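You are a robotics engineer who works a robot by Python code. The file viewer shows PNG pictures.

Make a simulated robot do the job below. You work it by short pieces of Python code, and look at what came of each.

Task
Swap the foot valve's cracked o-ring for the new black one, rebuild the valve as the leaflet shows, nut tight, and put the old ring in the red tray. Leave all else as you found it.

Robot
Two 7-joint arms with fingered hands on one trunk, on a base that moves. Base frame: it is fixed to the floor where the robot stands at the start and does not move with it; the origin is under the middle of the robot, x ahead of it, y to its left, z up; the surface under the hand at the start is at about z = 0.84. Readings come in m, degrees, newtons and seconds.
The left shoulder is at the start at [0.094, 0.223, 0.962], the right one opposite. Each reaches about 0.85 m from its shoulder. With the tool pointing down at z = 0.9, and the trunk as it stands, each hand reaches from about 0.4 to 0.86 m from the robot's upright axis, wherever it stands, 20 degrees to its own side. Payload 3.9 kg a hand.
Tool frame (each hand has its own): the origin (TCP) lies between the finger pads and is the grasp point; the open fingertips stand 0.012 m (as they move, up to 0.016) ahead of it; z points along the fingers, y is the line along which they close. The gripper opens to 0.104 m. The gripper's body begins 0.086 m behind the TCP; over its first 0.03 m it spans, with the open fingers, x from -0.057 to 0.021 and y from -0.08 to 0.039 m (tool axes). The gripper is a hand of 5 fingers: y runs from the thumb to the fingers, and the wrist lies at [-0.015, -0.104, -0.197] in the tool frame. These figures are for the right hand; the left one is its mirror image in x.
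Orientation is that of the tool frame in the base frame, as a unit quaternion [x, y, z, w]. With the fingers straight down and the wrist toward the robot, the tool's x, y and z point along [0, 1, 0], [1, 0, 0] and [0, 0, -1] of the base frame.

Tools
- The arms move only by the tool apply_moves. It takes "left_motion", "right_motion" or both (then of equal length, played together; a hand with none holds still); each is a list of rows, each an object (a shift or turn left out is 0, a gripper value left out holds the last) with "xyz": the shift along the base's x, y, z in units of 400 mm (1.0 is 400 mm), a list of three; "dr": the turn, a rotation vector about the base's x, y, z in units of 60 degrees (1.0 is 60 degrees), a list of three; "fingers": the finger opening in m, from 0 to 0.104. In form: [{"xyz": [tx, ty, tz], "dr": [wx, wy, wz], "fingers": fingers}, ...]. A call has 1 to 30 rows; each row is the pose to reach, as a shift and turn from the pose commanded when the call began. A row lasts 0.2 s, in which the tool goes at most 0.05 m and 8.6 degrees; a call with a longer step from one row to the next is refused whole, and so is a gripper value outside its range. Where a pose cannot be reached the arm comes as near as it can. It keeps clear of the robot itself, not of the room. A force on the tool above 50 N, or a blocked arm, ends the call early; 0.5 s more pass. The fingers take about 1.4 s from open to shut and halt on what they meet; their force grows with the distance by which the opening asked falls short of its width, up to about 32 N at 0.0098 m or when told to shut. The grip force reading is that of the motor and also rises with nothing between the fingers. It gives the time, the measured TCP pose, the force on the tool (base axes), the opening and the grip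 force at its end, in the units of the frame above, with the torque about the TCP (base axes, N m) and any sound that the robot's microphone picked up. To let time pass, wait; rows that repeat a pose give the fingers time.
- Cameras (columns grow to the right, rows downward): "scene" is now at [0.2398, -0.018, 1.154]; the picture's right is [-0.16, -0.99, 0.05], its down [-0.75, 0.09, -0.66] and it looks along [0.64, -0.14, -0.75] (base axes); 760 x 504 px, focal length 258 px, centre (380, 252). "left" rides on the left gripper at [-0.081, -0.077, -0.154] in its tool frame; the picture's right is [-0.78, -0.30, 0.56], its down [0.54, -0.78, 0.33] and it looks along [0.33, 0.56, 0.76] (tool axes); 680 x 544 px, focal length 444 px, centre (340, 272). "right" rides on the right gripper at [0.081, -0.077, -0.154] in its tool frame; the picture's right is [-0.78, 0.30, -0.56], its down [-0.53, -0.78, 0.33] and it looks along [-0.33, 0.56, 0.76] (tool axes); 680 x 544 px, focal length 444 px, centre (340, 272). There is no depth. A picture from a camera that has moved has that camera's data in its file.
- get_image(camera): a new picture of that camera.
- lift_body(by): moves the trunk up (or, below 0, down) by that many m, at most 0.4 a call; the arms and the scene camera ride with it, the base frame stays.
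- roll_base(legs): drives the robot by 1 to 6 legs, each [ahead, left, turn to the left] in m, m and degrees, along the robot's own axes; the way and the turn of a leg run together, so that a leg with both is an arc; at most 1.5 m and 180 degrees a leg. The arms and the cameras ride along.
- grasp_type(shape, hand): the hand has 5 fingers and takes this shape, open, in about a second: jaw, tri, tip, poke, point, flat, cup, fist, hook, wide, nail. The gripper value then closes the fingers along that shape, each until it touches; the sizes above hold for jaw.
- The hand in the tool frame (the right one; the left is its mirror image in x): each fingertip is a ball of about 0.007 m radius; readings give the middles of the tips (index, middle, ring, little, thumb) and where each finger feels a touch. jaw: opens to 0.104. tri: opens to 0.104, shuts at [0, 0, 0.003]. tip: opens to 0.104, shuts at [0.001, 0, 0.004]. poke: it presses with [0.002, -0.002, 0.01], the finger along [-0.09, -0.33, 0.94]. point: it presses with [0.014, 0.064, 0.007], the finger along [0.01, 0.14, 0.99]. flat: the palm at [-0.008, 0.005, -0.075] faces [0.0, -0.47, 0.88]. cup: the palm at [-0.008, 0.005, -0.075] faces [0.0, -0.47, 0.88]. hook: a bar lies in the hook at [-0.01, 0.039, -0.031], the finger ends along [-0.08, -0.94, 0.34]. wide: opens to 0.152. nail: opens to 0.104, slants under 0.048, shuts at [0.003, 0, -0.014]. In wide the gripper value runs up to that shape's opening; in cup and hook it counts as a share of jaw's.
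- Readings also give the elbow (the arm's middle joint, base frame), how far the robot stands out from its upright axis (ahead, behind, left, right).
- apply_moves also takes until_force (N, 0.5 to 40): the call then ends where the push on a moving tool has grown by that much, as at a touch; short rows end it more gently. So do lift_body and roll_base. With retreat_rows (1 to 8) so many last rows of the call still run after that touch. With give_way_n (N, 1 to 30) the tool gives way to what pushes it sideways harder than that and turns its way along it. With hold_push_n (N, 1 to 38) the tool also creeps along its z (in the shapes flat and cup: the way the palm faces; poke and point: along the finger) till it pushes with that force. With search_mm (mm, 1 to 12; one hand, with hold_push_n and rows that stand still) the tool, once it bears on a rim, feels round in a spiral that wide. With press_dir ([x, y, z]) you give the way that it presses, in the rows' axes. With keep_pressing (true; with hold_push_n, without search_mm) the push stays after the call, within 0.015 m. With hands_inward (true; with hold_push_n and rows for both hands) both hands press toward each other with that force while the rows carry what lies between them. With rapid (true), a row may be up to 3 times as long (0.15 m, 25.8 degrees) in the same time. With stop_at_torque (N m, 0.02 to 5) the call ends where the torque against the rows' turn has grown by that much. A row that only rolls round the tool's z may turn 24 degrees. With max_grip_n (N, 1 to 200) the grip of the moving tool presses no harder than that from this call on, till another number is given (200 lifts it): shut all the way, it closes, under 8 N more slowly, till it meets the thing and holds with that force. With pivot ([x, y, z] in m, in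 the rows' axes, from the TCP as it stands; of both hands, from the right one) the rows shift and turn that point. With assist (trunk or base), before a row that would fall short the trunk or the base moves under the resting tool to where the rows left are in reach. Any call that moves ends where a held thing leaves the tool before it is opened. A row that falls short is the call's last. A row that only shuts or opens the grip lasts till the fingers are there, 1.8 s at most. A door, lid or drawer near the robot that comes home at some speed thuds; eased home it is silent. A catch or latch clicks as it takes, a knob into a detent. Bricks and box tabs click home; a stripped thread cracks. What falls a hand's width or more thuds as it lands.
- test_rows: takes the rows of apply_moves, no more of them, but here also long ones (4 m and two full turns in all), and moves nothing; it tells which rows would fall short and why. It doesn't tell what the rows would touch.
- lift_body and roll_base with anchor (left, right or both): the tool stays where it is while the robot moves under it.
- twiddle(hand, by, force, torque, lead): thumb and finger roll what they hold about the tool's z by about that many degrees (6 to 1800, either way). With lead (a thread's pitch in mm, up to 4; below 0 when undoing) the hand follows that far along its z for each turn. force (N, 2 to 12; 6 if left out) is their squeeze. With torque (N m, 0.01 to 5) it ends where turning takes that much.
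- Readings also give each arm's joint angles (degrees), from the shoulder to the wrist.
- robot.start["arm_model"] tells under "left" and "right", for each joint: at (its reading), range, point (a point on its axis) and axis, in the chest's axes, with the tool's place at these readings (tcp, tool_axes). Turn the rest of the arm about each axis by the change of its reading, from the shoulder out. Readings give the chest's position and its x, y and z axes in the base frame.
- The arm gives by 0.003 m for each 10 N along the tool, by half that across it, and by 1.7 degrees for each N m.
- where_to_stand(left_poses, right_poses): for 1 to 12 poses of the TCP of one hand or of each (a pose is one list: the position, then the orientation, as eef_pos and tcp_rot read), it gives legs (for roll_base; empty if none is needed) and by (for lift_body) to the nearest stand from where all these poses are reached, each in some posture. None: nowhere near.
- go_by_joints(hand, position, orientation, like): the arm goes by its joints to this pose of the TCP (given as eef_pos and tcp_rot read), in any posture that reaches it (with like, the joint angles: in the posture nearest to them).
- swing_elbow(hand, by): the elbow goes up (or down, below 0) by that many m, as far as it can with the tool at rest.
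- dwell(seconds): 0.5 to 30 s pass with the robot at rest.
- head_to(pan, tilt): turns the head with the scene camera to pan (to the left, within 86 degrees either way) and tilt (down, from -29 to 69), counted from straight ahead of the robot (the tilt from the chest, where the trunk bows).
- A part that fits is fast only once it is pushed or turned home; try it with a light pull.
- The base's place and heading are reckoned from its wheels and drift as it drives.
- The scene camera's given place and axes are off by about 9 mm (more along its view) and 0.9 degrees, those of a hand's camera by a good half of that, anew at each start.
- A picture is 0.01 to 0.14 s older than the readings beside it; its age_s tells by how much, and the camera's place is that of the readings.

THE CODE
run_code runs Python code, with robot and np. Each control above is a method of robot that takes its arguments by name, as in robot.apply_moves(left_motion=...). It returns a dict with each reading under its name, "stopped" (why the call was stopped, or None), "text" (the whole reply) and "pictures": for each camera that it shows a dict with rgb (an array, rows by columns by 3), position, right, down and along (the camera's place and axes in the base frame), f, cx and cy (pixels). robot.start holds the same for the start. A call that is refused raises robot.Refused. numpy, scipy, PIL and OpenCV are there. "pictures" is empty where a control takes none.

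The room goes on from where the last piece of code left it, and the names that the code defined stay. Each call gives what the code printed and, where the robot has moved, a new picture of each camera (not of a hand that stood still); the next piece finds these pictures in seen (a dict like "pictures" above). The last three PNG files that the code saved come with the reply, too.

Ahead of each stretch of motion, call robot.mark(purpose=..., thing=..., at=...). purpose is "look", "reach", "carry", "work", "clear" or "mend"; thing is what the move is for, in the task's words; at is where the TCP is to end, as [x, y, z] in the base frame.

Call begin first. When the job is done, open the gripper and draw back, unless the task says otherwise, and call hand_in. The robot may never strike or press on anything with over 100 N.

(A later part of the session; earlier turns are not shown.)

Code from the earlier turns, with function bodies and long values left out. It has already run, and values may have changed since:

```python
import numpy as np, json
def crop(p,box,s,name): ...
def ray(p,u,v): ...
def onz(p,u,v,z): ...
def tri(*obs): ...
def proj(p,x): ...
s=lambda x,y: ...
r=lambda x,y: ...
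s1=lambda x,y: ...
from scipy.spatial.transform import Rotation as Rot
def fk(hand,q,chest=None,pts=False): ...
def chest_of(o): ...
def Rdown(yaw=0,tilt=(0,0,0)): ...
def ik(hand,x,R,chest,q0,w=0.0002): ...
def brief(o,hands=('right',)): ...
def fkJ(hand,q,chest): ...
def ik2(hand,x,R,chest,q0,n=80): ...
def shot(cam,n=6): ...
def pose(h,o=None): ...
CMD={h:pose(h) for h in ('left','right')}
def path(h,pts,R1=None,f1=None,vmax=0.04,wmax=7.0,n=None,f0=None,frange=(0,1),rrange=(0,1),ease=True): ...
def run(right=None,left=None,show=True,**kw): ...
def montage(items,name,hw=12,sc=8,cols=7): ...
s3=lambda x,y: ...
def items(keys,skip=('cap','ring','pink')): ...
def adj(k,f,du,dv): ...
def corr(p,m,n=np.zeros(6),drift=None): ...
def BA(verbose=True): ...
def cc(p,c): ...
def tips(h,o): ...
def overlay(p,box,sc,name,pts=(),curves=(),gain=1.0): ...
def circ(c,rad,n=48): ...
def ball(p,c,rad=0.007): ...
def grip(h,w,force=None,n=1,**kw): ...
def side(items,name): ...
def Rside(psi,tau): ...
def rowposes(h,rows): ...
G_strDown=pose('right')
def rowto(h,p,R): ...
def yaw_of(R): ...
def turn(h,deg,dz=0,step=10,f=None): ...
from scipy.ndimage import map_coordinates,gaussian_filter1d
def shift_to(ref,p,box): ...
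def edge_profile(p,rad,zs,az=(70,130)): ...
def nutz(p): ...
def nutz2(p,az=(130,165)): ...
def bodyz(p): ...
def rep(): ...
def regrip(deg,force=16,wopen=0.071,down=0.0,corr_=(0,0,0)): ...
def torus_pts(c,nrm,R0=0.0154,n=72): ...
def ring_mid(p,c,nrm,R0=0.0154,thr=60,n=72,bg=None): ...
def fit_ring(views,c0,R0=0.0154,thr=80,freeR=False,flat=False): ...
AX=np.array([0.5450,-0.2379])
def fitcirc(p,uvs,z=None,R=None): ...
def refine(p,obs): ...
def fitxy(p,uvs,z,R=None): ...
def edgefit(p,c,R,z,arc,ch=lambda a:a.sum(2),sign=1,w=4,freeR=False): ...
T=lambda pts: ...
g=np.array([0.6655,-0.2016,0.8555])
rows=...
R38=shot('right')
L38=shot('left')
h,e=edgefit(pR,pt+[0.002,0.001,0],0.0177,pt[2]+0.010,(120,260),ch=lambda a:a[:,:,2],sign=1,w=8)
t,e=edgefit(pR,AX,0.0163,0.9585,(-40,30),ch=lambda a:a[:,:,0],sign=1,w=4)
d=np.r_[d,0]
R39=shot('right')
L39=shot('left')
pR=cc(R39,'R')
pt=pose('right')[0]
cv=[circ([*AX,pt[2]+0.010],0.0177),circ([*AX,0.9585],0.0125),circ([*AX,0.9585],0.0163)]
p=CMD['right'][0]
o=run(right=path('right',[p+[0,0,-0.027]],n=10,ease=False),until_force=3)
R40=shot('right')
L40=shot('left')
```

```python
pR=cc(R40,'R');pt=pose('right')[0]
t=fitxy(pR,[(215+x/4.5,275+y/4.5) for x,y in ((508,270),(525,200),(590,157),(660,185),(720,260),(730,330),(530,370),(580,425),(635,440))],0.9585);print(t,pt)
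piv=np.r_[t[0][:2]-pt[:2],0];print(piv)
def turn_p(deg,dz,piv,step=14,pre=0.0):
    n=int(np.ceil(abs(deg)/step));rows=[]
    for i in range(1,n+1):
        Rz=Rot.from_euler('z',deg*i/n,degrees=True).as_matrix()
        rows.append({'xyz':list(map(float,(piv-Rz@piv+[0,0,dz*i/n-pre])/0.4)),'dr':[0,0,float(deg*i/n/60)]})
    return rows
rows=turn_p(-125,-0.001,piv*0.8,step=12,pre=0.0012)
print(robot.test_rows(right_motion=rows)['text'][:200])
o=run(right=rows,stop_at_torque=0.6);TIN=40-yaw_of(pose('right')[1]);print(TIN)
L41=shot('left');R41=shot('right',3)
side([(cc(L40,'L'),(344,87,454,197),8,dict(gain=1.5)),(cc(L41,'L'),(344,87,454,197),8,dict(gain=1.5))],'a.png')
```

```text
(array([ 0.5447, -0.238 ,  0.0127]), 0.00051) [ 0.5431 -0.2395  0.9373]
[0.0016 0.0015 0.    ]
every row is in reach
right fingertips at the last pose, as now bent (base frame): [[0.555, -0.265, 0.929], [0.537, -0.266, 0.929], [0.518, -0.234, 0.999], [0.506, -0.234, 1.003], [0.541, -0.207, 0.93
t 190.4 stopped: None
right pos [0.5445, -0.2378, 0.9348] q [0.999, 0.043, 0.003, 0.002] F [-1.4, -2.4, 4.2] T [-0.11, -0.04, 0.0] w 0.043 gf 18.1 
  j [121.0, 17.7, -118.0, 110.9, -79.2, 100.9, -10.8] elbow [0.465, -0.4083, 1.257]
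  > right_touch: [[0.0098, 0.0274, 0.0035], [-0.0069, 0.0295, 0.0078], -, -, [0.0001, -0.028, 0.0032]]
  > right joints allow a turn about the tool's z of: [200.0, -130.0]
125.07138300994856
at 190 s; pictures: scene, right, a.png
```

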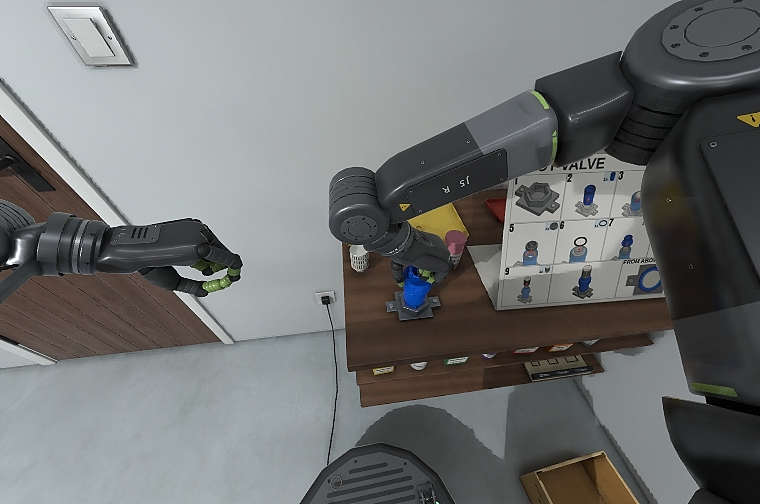

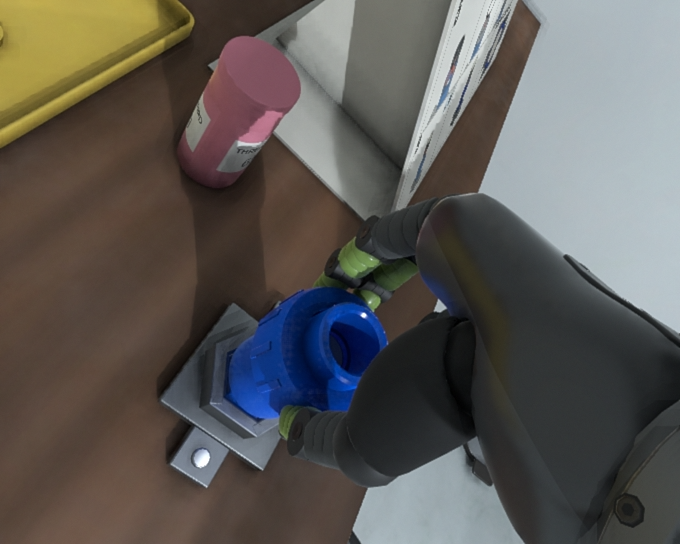

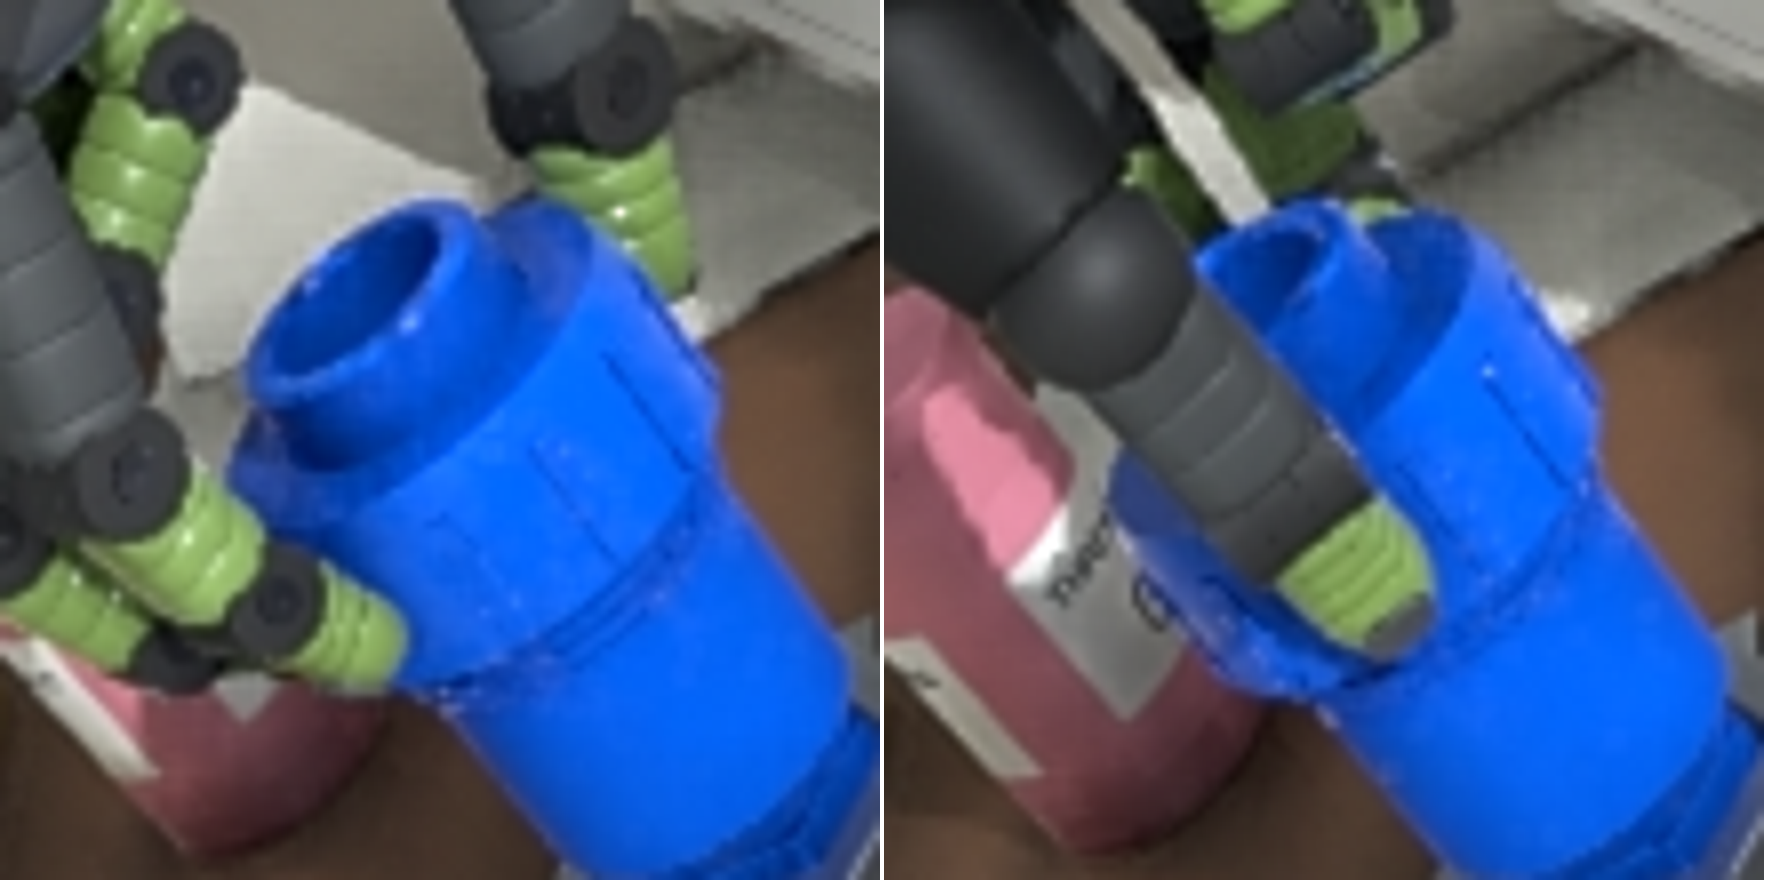

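```python
REF2=cc(L40,'L')
def nuth(p,az=(135,175),rad=0.028,zr=(0.905,0.928)):
    sh=shift_to(L40,p,(415,205,480,245));g=np.array(p['rgb'])[:,:,2]+np.array(p['rgb'])[:,:,1];zz=np.arange(*zr,0.0001);out=[]
    for z in zz:
        uv=np.array([proj(REF2,[AX[0]+rad*np.cos(a),AX[1]+rad*np.sin(a),z]) for a in np.radians(np.linspace(*az,30))])+sh-0.5
        out.append(map_coordinates(g,[uv[:,1],uv[:,0]],order=3).mean())
    d=np.gradient(gaussian_filter1d(np.array(out),4));return float(round(zz[np.argmax(d)],4))
print(nuth(L40),nuth(L41))
LOG2=[(0,L40),(125,L41)];TIN=125
for k in range(3):
    o=regrip(125,force=18,corr_=(0,0,0.0005 if k==0 else 0))
    o=run(right=turn('right',-125,-0.00104,step=18),stop_at_torque=0.5)
    TIN+=40-yaw_of(pose('right')[1]);p_=shot('left',4);LOG2.append((TIN,p_));print('>>',round(TIN),nuth(p_))
    if o['stopped'] or 'heard' in o['text']: break
side([(cc(L41,'L'),(344,87,454,197),8,dict(gain=1.5)),(cc(LOG2[-1][1],'L'),(344,87,454,197),8,dict(gain=1.5))],'a.png')
```

```text
0.9202 0.9193
t 195.0 stopped: None
right pos [0.5432, -0.2358, 0.9335] q [0.424, 0.906, 0.0, -0.001] F [-0.9, -0.6, 0.3] T [0.01, 0.0, 0.01] w 0.0501 gf 18.0 
  j [133.0, 51.2, -133.4, 131.2, -108.2, 36.8, -132.2] elbow [0.3538, -0.5677, 1.2469]
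  > right_touch: [[0.0077, 0.0263, 0.0041], [-0.0084, 0.0279, 0.0038], -, -, [0.0001, -0.0274, 0.003]]
  > right joints allow a turn about the tool's z of: [330.0, -10.0]
t 197.0 stopped: None
right pos [0.5436, -0.2371, 0.9334] q [0.999, 0.043, 0.002, 0.003] F [1.1, -1.2, 2.6] T [-0.12, -0.03, 0.04] w 0.0468 gf 17.6 
  j [121.1, 17.6, -117.9, 110.8, -79.0, 101.1, -11.1] elbow [0.4631, -0.4044, 1.2539]
  > right_touch: [[0.007, 0.027, 0.0038], [-0.0085, 0.0278, 0.0048], -, -, [0.0, -0.0281, 0.0027]]
  > right joints allow a turn about the tool's z of: [200.0, -130.0]
>> 250 0.9163
t 201.4 stopped: None
right pos [0.5435, -0.2366, 0.9331] q [0.423, 0.906, 0.001, -0.001] F [0.9, -0.3, -0.8] T [-0.02, 0.02, -0.02] w 0.0476 gf 17.8 
  j [133.6, 50.7, -134.8, 131.2, -109.1, 35.6, -131.3] elbow [0.3528, -0.5696, 1.2512]
  > right_touch: [[0.0084, 0.0248, 0.0036], [-0.0082, 0.0276, 0.0047], -, -, [-0.0002, -0.0291, 0.0027]]
  > right joints allow a turn about the tool's z of: [330.0, -10.0]
t 203.4 stopped: None
right pos [0.5441, -0.2362, 0.9318] q [0.999, 0.042, 0.004, 0.005] F [2.4, -1.7, 1.6] T [-0.1, -0.05, 0.07] w 0.0473 gf 18.4 
  j [121.6, 17.1, -118.7, 110.7, -78.7, 100.4, -11.0] elbow [0.4638, -0.4019, 1.257]
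  > right_touch: [[0.0067, 0.0262, 0.0042], [-0.0078, 0.0273, 0.0035], -, -, [0.0006, -0.0294, 0.0028]]
  > right joints allow a turn about the tool's z of: [200.0, -130.0]
>> 375 0.915
t 207.4 stopped: None
right pos [0.5427, -0.2352, 0.9317] q [0.424, 0.905, 0.001, -0.001] F [0.1, -0.2, 0.2] T [-0.03, 0.0, 0.01] w 0.0507 gf 17.8 
  j [128.2, 53.1, -129.0, 130.9, -109.4, 39.4, -133.3] elbow [0.3542, -0.573, 1.234]
  > right_touch: [[0.0063, 0.0252, 0.004], [-0.0083, 0.0256, 0.0034], -, -, [0.0007, -0.0316, 0.0023]]
  > right joints allow a turn about the tool's z of: [330.0, -10.0]
t 209.4 stopped: None
right pos [0.5442, -0.2365, 0.9314] q [0.999, 0.044, 0.001, 0.004] F [1.6, -2.7, 0.0] T [-0.14, -0.04, 0.05] w 0.0472 gf 18.5 
  j [118.2, 18.3, -116.3, 110.6, -81.2, 102.7, -10.5] elbow [0.4679, -0.4093, 1.2489]
  > right_touch: [[0.0081, 0.0261, 0.0035], [-0.0077, 0.0274, 0.0041], -, -, [0.0011, -0.0286, 0.0029]]
  > right joints allow a turn about the tool's z of: [200.0, -140.0]
>> 500 0.9129
at 209 s; pictures: scene, right, a.png
```

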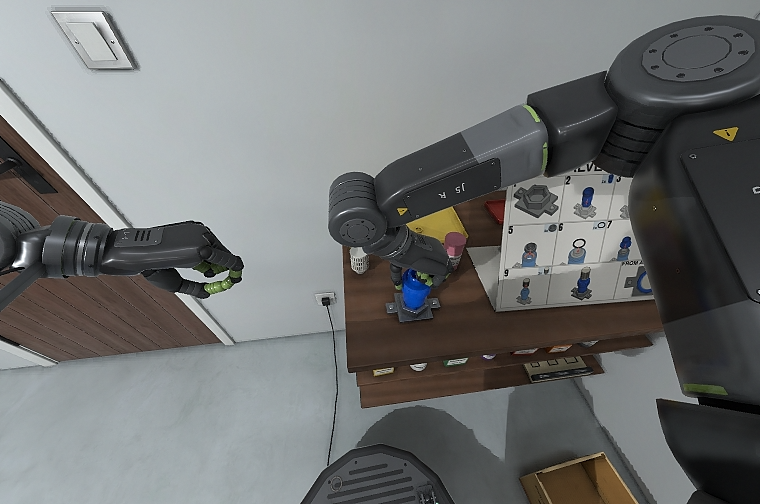

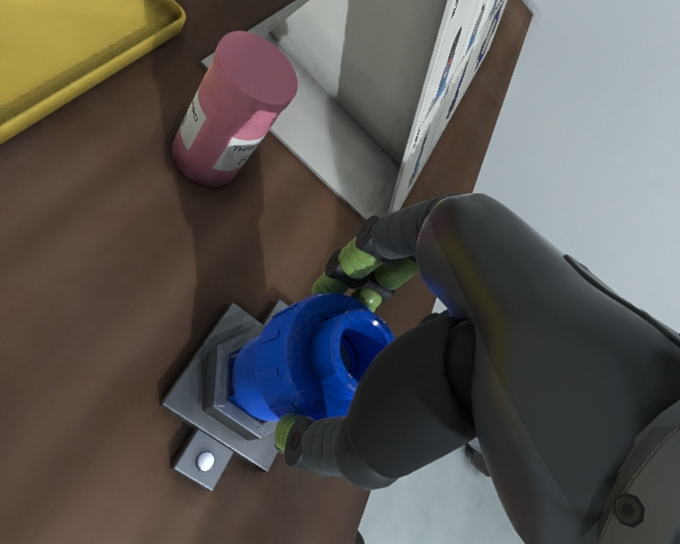

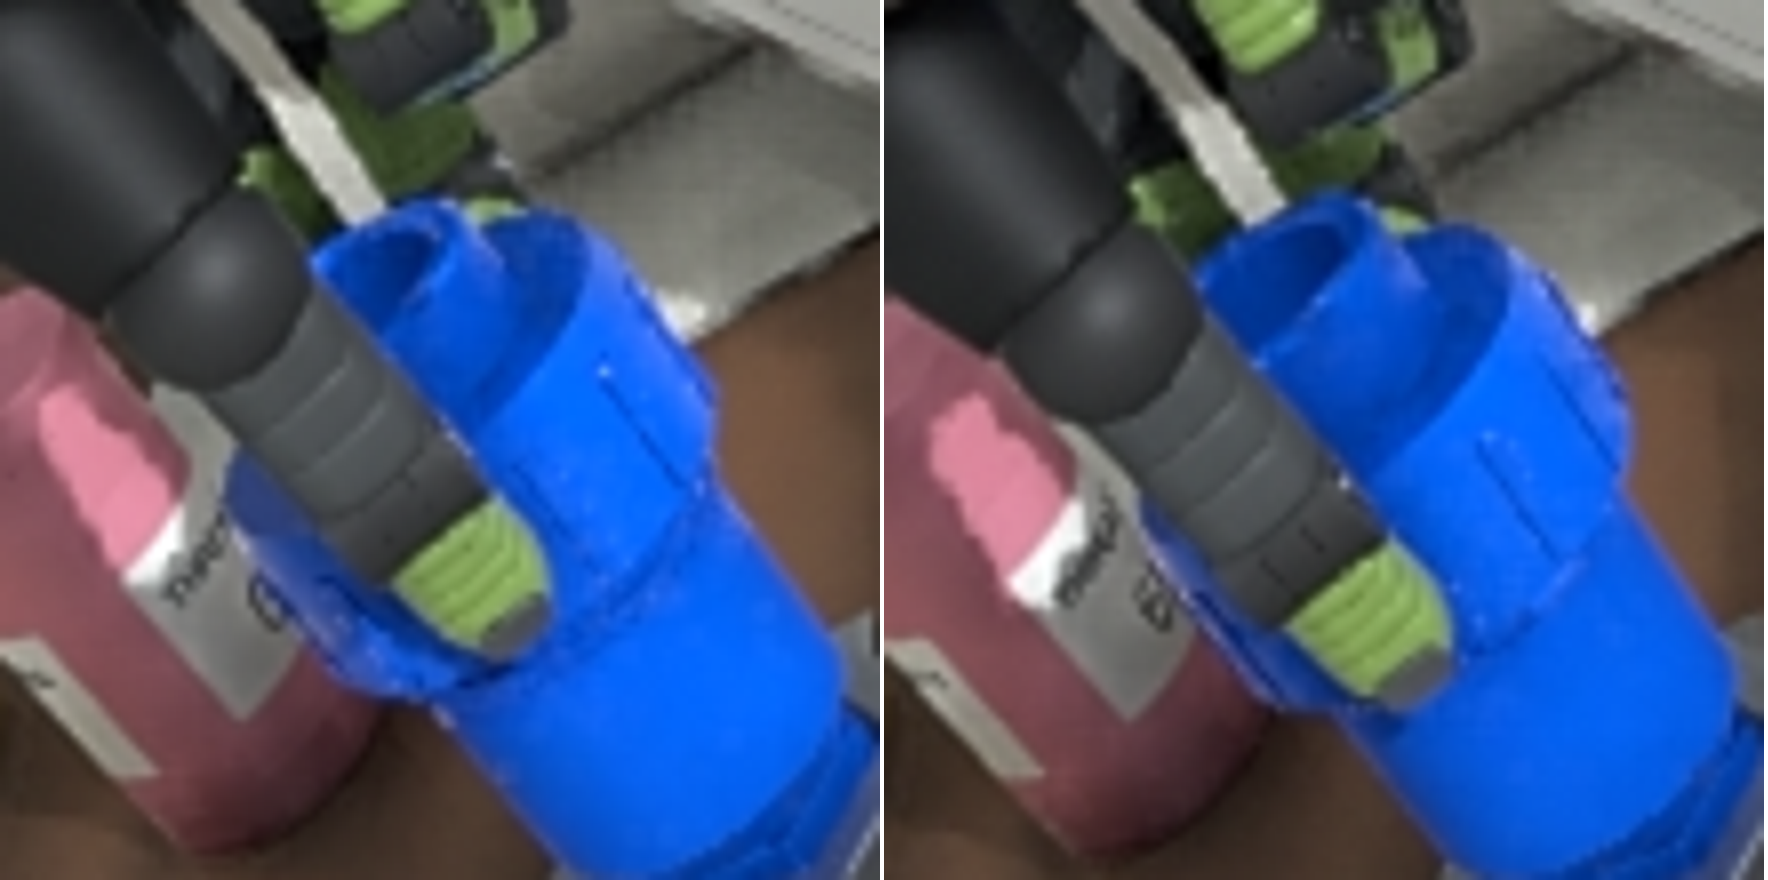

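```python
for k in range(4):
    o=regrip(125,force=20,corr_=(0.0010,-0.0018,0) if k==0 else (0,0,0))
    y0=yaw_of(pose('right')[1])
    o=run(right=turn('right',-125,-0.00104,step=18 if k<3 else 12),stop_at_torque=0.25)
    TIN+=y0-yaw_of(pose('right')[1]);p_=shot('left',4);LOG2.append((TIN,p_));print('>>',round(TIN),nuth(p_))
    if o['stopped'] or 'heard' in o['text'] or o['right_wrist_torque'][2]>0.15: break
side([(cc(L41,'L'),(344,87,454,197),8,dict(gain=1.5)),(cc(LOG2[-1][1],'L'),(344,87,454,197),8,dict(gain=1.5))],'a.png')
```

```text
t 213.8 stopped: None
right pos [0.544, -0.2369, 0.931] q [0.423, 0.906, 0.0, 0.0] F [1.1, -0.5, 0.1] T [-0.02, -0.04, -0.01] w 0.0466 gf 19.3 
  j [131.4, 52.0, -132.0, 131.2, -109.1, 37.9, -132.5] elbow [0.3547, -0.5721, 1.2406]
  > right_touch: [[0.0073, 0.0271, 0.004], [-0.0072, 0.0267, 0.0041], -, -, [-0.0007, -0.0298, 0.0033]]
  > right joints allow a turn about the tool's z of: [330.0, -10.0]
t 215.7 stopped: None
right pos [0.5449, -0.2372, 0.9309] q [0.999, 0.042, 0.001, 0.004] F [0.1, -1.7, 0.0] T [-0.05, 0.0, 0.06] w 0.0457 gf 19.8 
  j [120.0, 18.1, -117.2, 110.6, -79.8, 101.9, -10.9] elbow [0.4678, -0.4048, 1.251]
  > right_touch: [[0.0075, 0.0266, 0.0043], [-0.0077, 0.0277, 0.0039], -, -, [0.0001, -0.0297, 0.0031]]
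  > right joints allow a turn about the tool's z of: [200.0, -140.0]
>> 625 0.9139
t 219.9 stopped: None
right pos [0.5439, -0.2373, 0.9309] q [0.423, 0.906, 0.0, -0.002] F [1.2, 0.9, -0.3] T [-0.01, 0.03, 0.08] w 0.0491 gf 20.1 
  j [131.9, 51.7, -132.9, 131.1, -109.1, 37.0, -132.3] elbow [0.354, -0.5702, 1.2454]
  > right_touch: [[0.0066, 0.026, 0.004], [-0.0082, 0.0269, 0.0034], -, -, [-0.0005, -0.0292, 0.0034]]
  > right joints allow a turn about the tool's z of: [330.0, -10.0]
t 222.0 stopped: None
right pos [0.5449, -0.2386, 0.9296] q [0.999, 0.045, 0.001, 0.001] F [1.1, -1.5, 2.7] T [-0.05, -0.02, 0.03] w 0.046 gf 19.6 
  j [119.8, 18.1, -117.6, 110.8, -80.2, 101.2, -11.0] elbow [0.4653, -0.4047, 1.2504]
  > right_touch: [[0.0059, 0.0266, 0.004], [-0.01, 0.0269, 0.0045], -, -, [0.0004, -0.0304, 0.0033]]
  > right joints allow a turn about the tool's z of: [200.0, -130.0]
>> 750 0.9128
t 226.4 stopped: None
right pos [0.5444, -0.2382, 0.9296] q [0.424, 0.906, -0.002, -0.001] F [0.6, 0.8, -0.5] T [0.01, -0.01, 0.03] w 0.0461 gf 20.4 
  j [133.2, 50.9, -134.4, 131.1, -109.2, 36.2, -131.5] elbow [0.3556, -0.5688, 1.2496]
  > right_touch: [[0.0079, 0.0256, 0.0042], [-0.0076, 0.0262, 0.0037], -, -, [0.0001, -0.0291, 0.0031]]
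  > right joints allow a turn about the tool's z of: [330.0, -10.0]
t 228.4 stopped: None
right pos [0.5442, -0.2385, 0.9286] q [0.999, 0.044, -0.001, 0.002] F [-0.1, -1.3, 1.2] T [-0.07, 0.0, 0.03] w 0.0453 gf 20.3 
  j [120.4, 17.7, -118.5, 110.7, -79.5, 100.4, -11.2] elbow [0.4657, -0.4039, 1.2509]
  > right_touch: [[0.0076, 0.026, 0.0045], [-0.0085, 0.0276, 0.0038], -, -, [0.0, -0.029, 0.0029]]
  > right joints allow a turn about the tool's z of: [200.0, -130.0]
>> 875 0.9119
t 232.4 stopped: None
right pos [0.5447, -0.2379, 0.9278] q [0.423, 0.906, 0.0, -0.001] F [0.5, 0.2, 0.3] T [0.02, 0.0, 0.01] w 0.0524 gf 18.4 
  j [128.7, 53.6, -128.6, 131.3, -109.1, 39.9, -133.6] elbow [0.3528, -0.5765, 1.2278]
  > right_touch: [[0.0078, 0.026, 0.0036], [-0.0071, 0.0259, 0.0037], -, -, [-0.001, -0.0301, 0.003]]
  > right joints allow a turn about the tool's z of: [330.0, -10.0]
t 235.1 stopped: None
right pos [0.5442, -0.2376, 0.9266] q [0.999, 0.044, 0.0, 0.003] F [0.7, -1.6, 0.5] T [-0.04, -0.02, 0.04] w 0.0454 gf 19.6 
  j [120.1, 17.5, -118.7, 110.7, -79.9, 100.2, -11.0] elbow [0.4647, -0.4038, 1.2554]
  > right_touch: [[0.0091, 0.0276, 0.0044], [-0.0076, 0.0284, 0.0038], -, -, [0.0002, -0.0274, 0.0032]]
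  > right joints allow a turn about the tool's z of: [200.0, -130.0]
>> 1000 0.9112
at 235 s; pictures: scene, right, a.png
```

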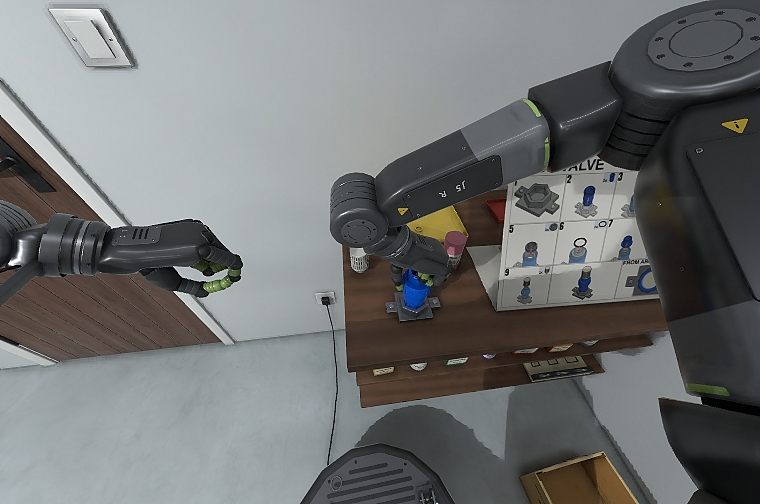

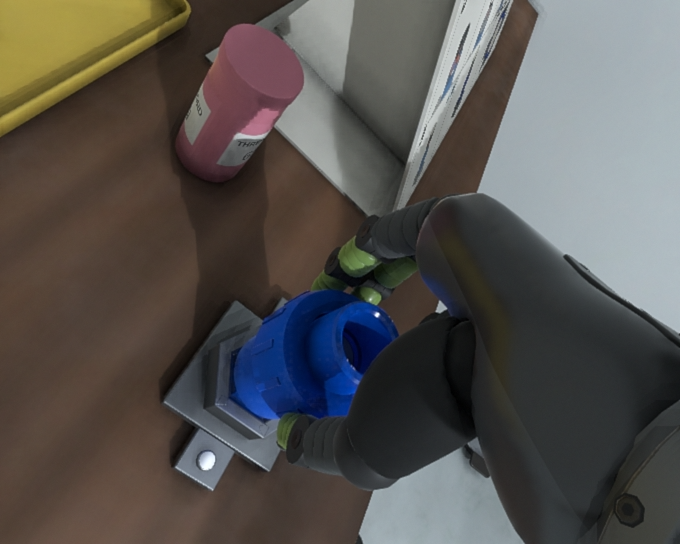

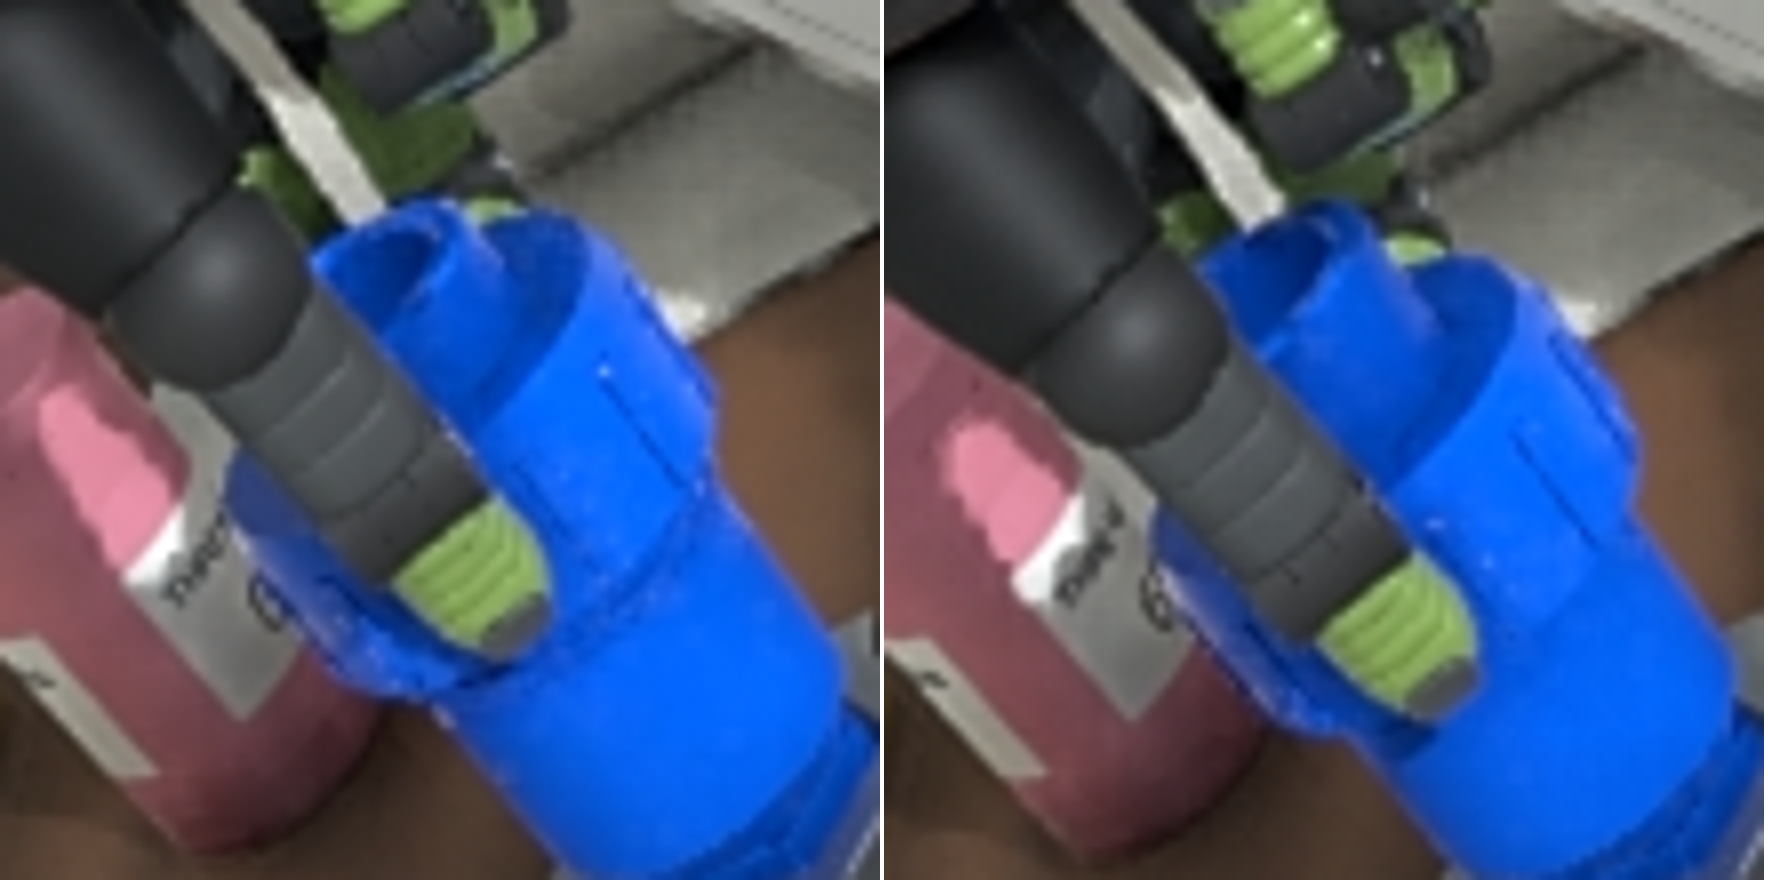

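```python
o=regrip(125,force=28)
y0=yaw_of(pose('right')[1])
o=run(right=turn('right',-125,-0.0009,step=6),stop_at_torque=0.3)
TIN+=y0-yaw_of(pose('right')[1]);print('>>',round(TIN),yaw_of(pose('right')[1]))
R42=shot('right',3);L42=shot('left',4);print(nuth(L42))
```

```text
t 239.3 stopped: None
right pos [0.5444, -0.2375, 0.9265] q [0.423, 0.906, 0.0, 0.001] F [0.7, 0.8, 0.6] T [0.0, 0.0, 0.01] w 0.053 gf 20.1 
  j [129.1, 53.1, -129.8, 131.2, -109.9, 39.1, -133.1] elbow [0.3534, -0.5756, 1.2305]
  > right_touch: [[0.007, 0.0257, 0.0056], -, -, -, [0.0, -0.0298, 0.003]]
  > right joints allow a turn about the tool's z of: [330.0, -10.0]
t 243.5 stopped: stopped in row 14 (right hand): the torque grew by the amount asked; the commanded pose is now the measured one
right pos [0.5455, -0.2384, 0.9259] q [0.895, 0.446, -0.002, -0.001] F [0.0, -0.3, -0.3] T [-0.02, 0.03, 0.25] w 0.0421 gf 28.3 
  j [120.9, 29.5, -115.4, 129.4, -106.8, 92.5, -45.1] elbow [0.4456, -0.4664, 1.2385]
  > right_touch: [[0.0068, 0.0254, 0.0037], [-0.0079, 0.0266, 0.004], -, -, [0.0, -0.029, 0.0029]]
  > right joints allow a turn about the tool's z of: [260.0, -90.0]
  > stopped in row 14 (right hand): the torque grew by the amount asked; the commanded pose is now the measured one
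>> 1077 -37.023918187516365
0.9121
at 244 s; pictures: scene, right
```

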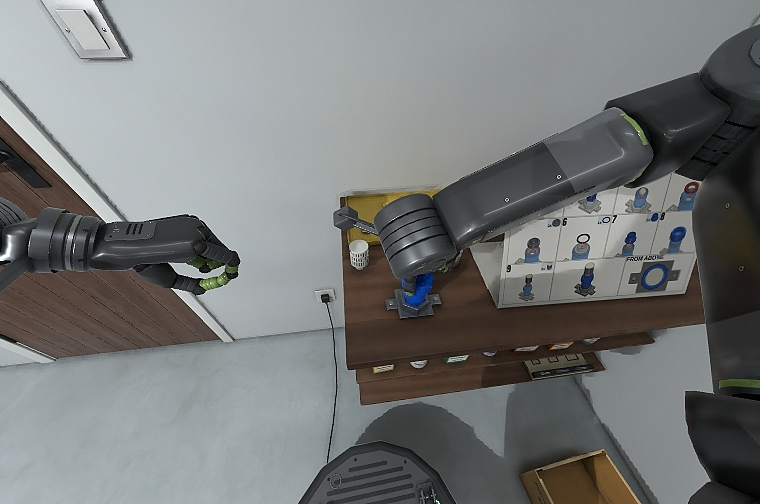

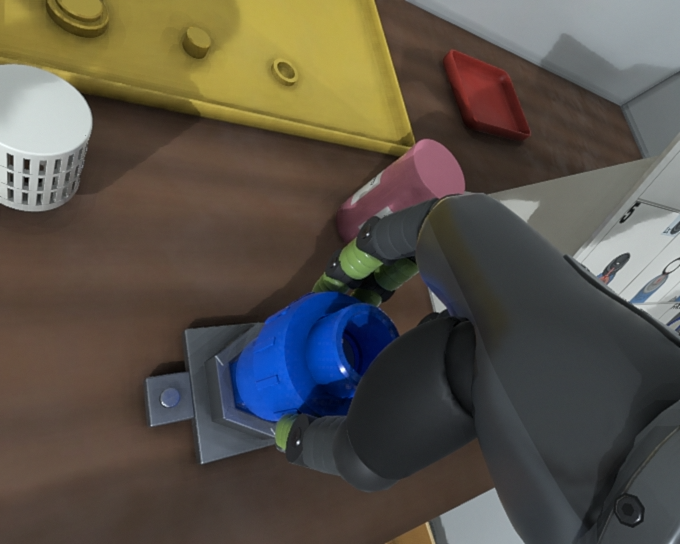

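```python
for k in range(5):
    y0=yaw_of(pose('right')[1])
    o=run(right=turn('right',-9,0,step=3),stop_at_torque=0.5,show=False)
    TIN+=y0-yaw_of(pose('right')[1])
    print(round(TIN,1),o['right_wrist_torque'],o['right_ft_force'],o['stopped'],[l for l in o['text'].split('\n') if 'heard' in l],o['right_touch'])
    if o['stopped'] or o['right_wrist_torque'][2]>0.62 or 'heard' in o['text']: break
R43=shot('right',3)
side([(R42,(200,270,400,450),4,dict(gain=1.3)),(R43,(200,270,400,450),4,dict(gain=1.3))],'a.png')
```

```text
1085.5 [0.01, 0.05, 0.42] [3.4, -1.3, 0.6] None [] [[0.0078, 0.0269, 0.0042], [-0.0076, 0.0265, 0.0045], None, None, [-0.0021, -0.0291, 0.0033]]
1094.2 [0.02, 0.03, 0.55] [4.0, -2.3, -0.4] None [] [[0.0089, 0.0261, 0.004], [-0.0066, 0.0268, 0.0044], None, None, [-0.0021, -0.0285, 0.0032]]
1103.0 [0.05, -0.01, 0.67] [4.3, -1.9, 0.8] None [] [[0.0087, 0.0262, 0.0041], [-0.0071, 0.0271, 0.0037], None, None, [-0.0022, -0.0293, 0.0033]]
at 247 s; pictures: scene, right, a.png
```

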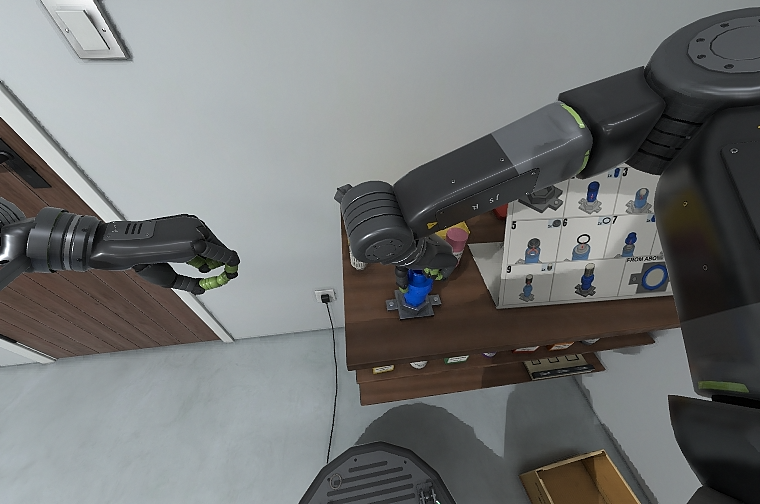

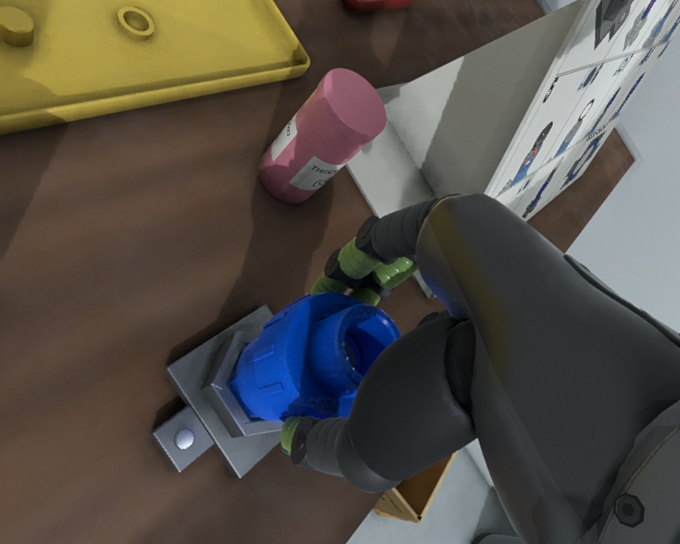

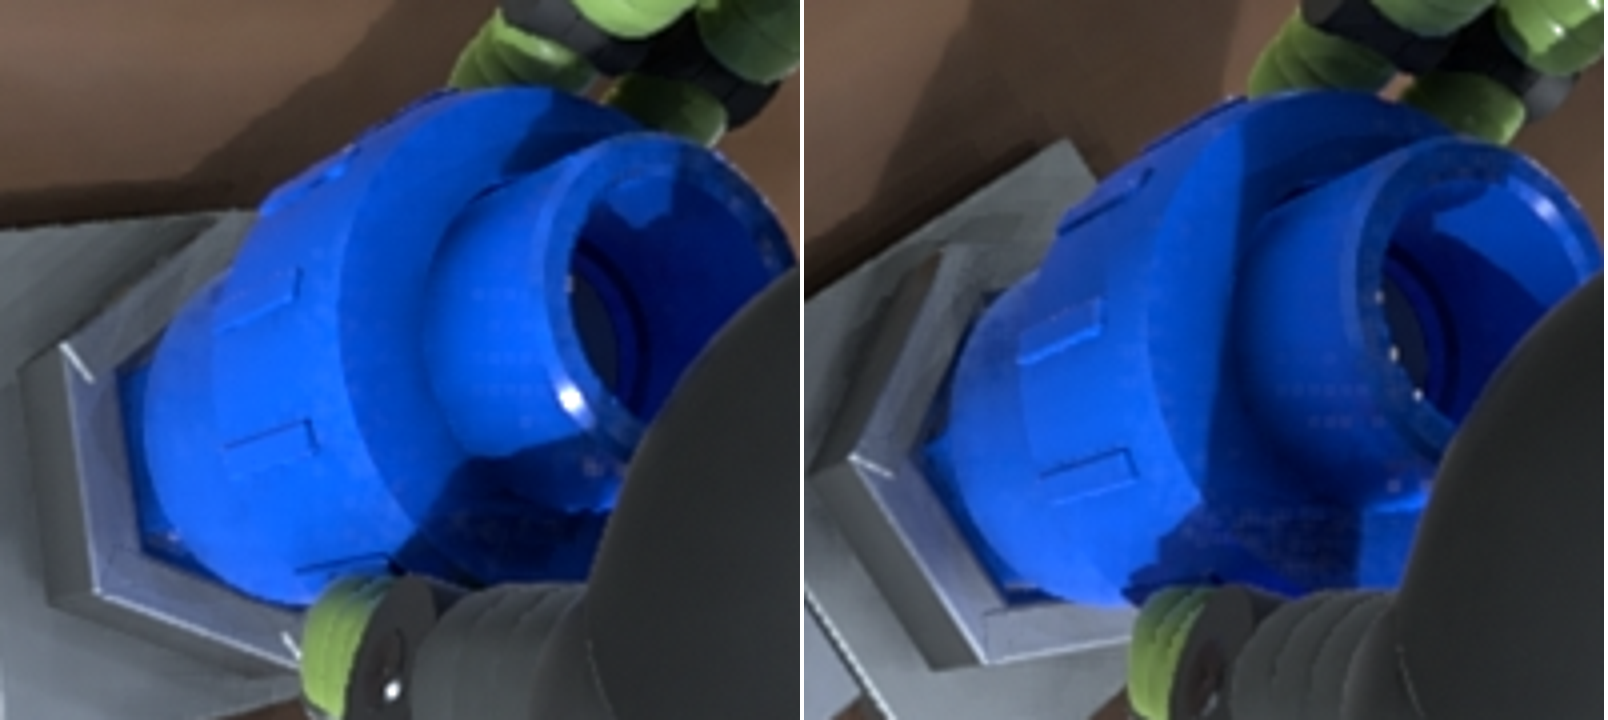

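```python
y0=yaw_of(pose('right')[1])
o=run(right=turn('right',-12,0,step=3),stop_at_torque=0.3,show=False)
TIN+=y0-yaw_of(pose('right')[1])
print(round(TIN,1),yaw_of(pose('right')[1]),o['right_wrist_torque'],o['right_ft_force'],o['stopped'],[l for l in o['text'].split('\n') if 'heard' in l],o['right_touch'])
R44=shot('right',3)
side([(R43,(200,270,400,450),4,dict(gain=1.3)),(R44,(200,270,400,450),4,dict(gain=1.3))],'a.png')
```

```text
1114.5 -74.7122755346678 [-0.01, -0.03, 0.85] [3.5, -1.6, -0.3] None [] [[0.0088, 0.0254, 0.004], [-0.0071, 0.0268, 0.0043], None, None, [-0.002, -0.0291, 0.003]]
at 248 s; pictures: scene, right, a.png
```

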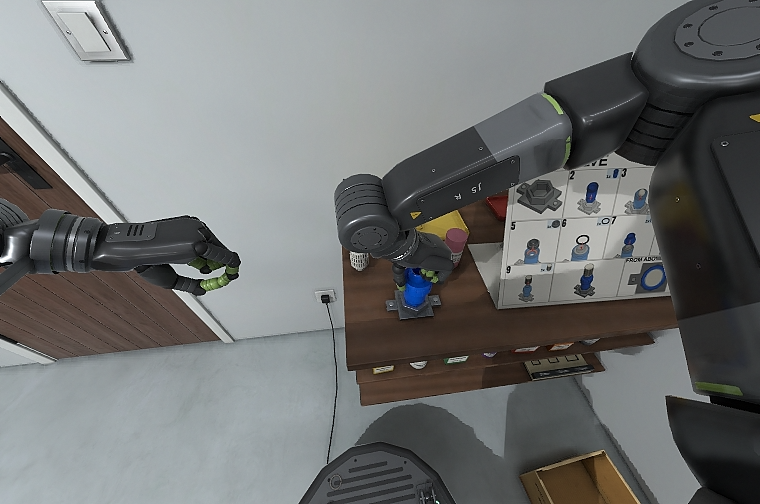

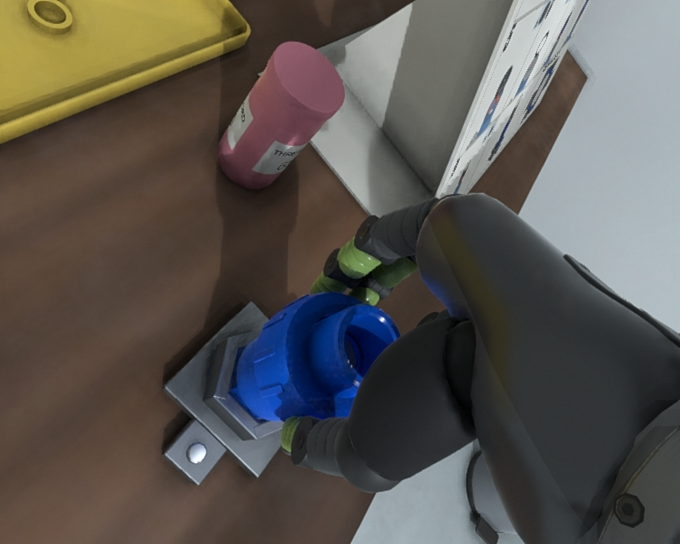

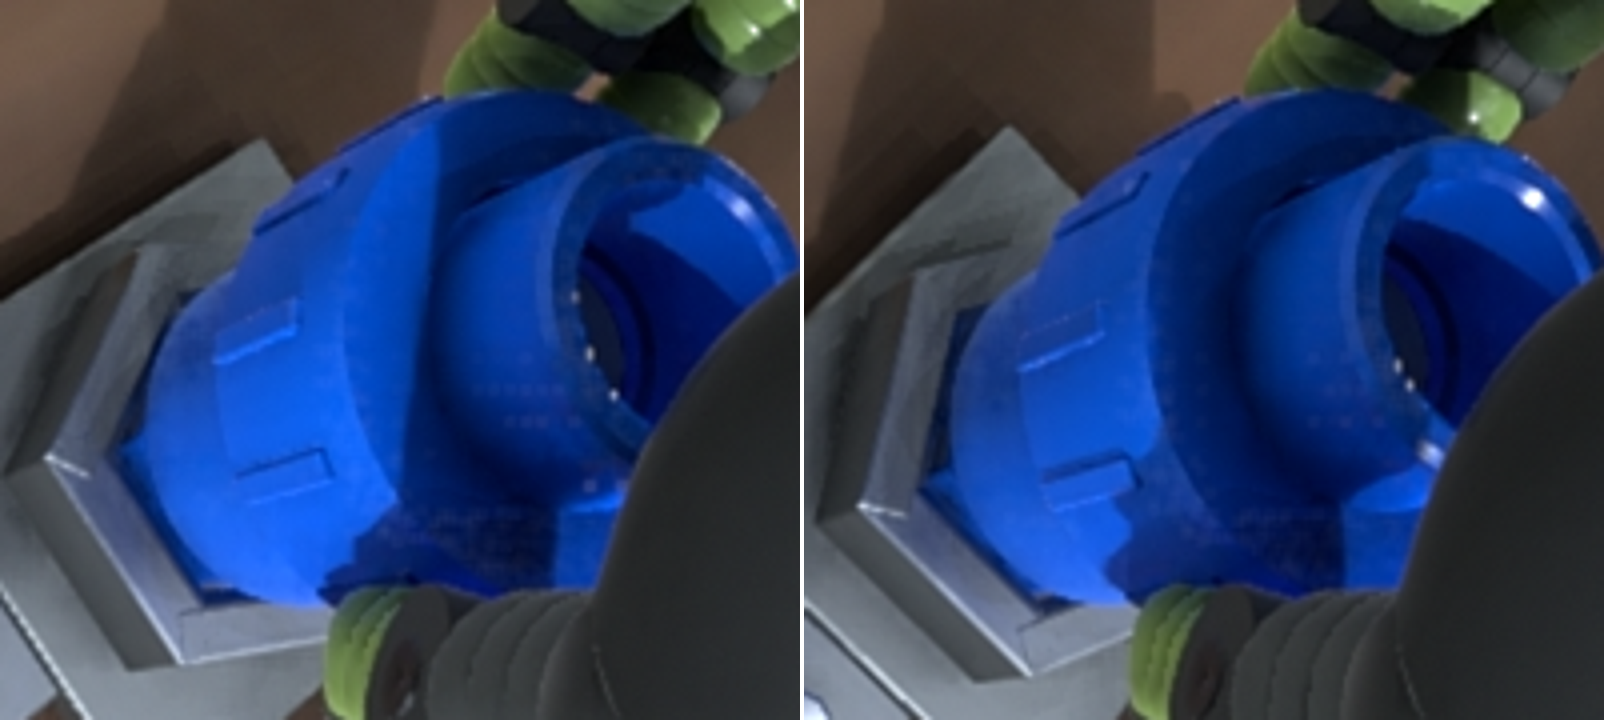

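```python
CMD['right']=pose('right');p=CMD['right'][0];g=G_strDown[0]
robot.mark(purpose='reach',thing='strainer',at=list(g))
rows=[{'fingers':0.058},{'fingers':0.071}]+path('right',[p+[0,0,0.05],[0.565,-0.222,0.995],[0.63,-0.165,0.985],[g[0]-0.002,g[1]-0.002,0.95],[g[0],g[1],0.925]],Rdown(0),f0=0.071,f1=0.06,frange=(0.4,0.9),rrange=(0.15,0.9),n=19)
print([np.round(q,3).tolist() for q,R in rowposes('right',rows[2:])])
o=run(right=rows)
R45=shot('right');L45=shot('left');O45=o
pR=cc(R45,'R');zt=0.9075
ct=edgefit(pR,g,0.0213,zt,(-40,60),ch=lambda a:a[:,:,2],sign=-1,w=8);print(ct)
side([(pR,(215,275,395,445),5,dict(gain=1.1,curves=[circ([g[0],g[1],zt],0.0213)])),(cc(L45,'L'),(344,87,464,207),7,dict(gain=1.5))],'a.png')
```

```text
[[0.546, -0.239, 0.935], [0.546, -0.239, 0.945], [0.546, -0.239, 0.957], [0.546, -0.239, 0.968], [0.546, -0.238, 0.979], [0.555, -0.231, 0.99], [0.566, -0.221, 0.995], [0.578, -0.211, 0.994], [0.59, -0.2, 0.993], [0.603, -0.188, 0.991], [0.616, -0.177, 0.989], [0.627, -0.167, 0.986], [0.638, -0.158, 0.981], [0.649, -0.149, 0.973], [0.658, -0.143, 0.962], [0.663, -0.139, 0.952], [0.664, -0.137, 0.943], [0.665, -0.136, 0.933], [0.665, -0.136, 0.925]]
t 254.1 stopped: None
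right pos [0.6653, -0.1351, 0.9257] q [0.716, 0.699, 0.001, 0.001] F [0.2, -0.2, -0.5] T [-0.01, 0.01, -0.02] w 0.0598 gf 0.0 
  j [117.2, 19.9, -117.0, 104.1, -113.5, 64.6, -85.6] elbow [0.4696, -0.4163, 1.232]
  > right joints allow a turn about the tool's z of: [150.0, -50.0]
(array([ 0.6668, -0.139 ,  0.0213]), 0.0)
at 254 s; pictures: scene, right, a.png
```

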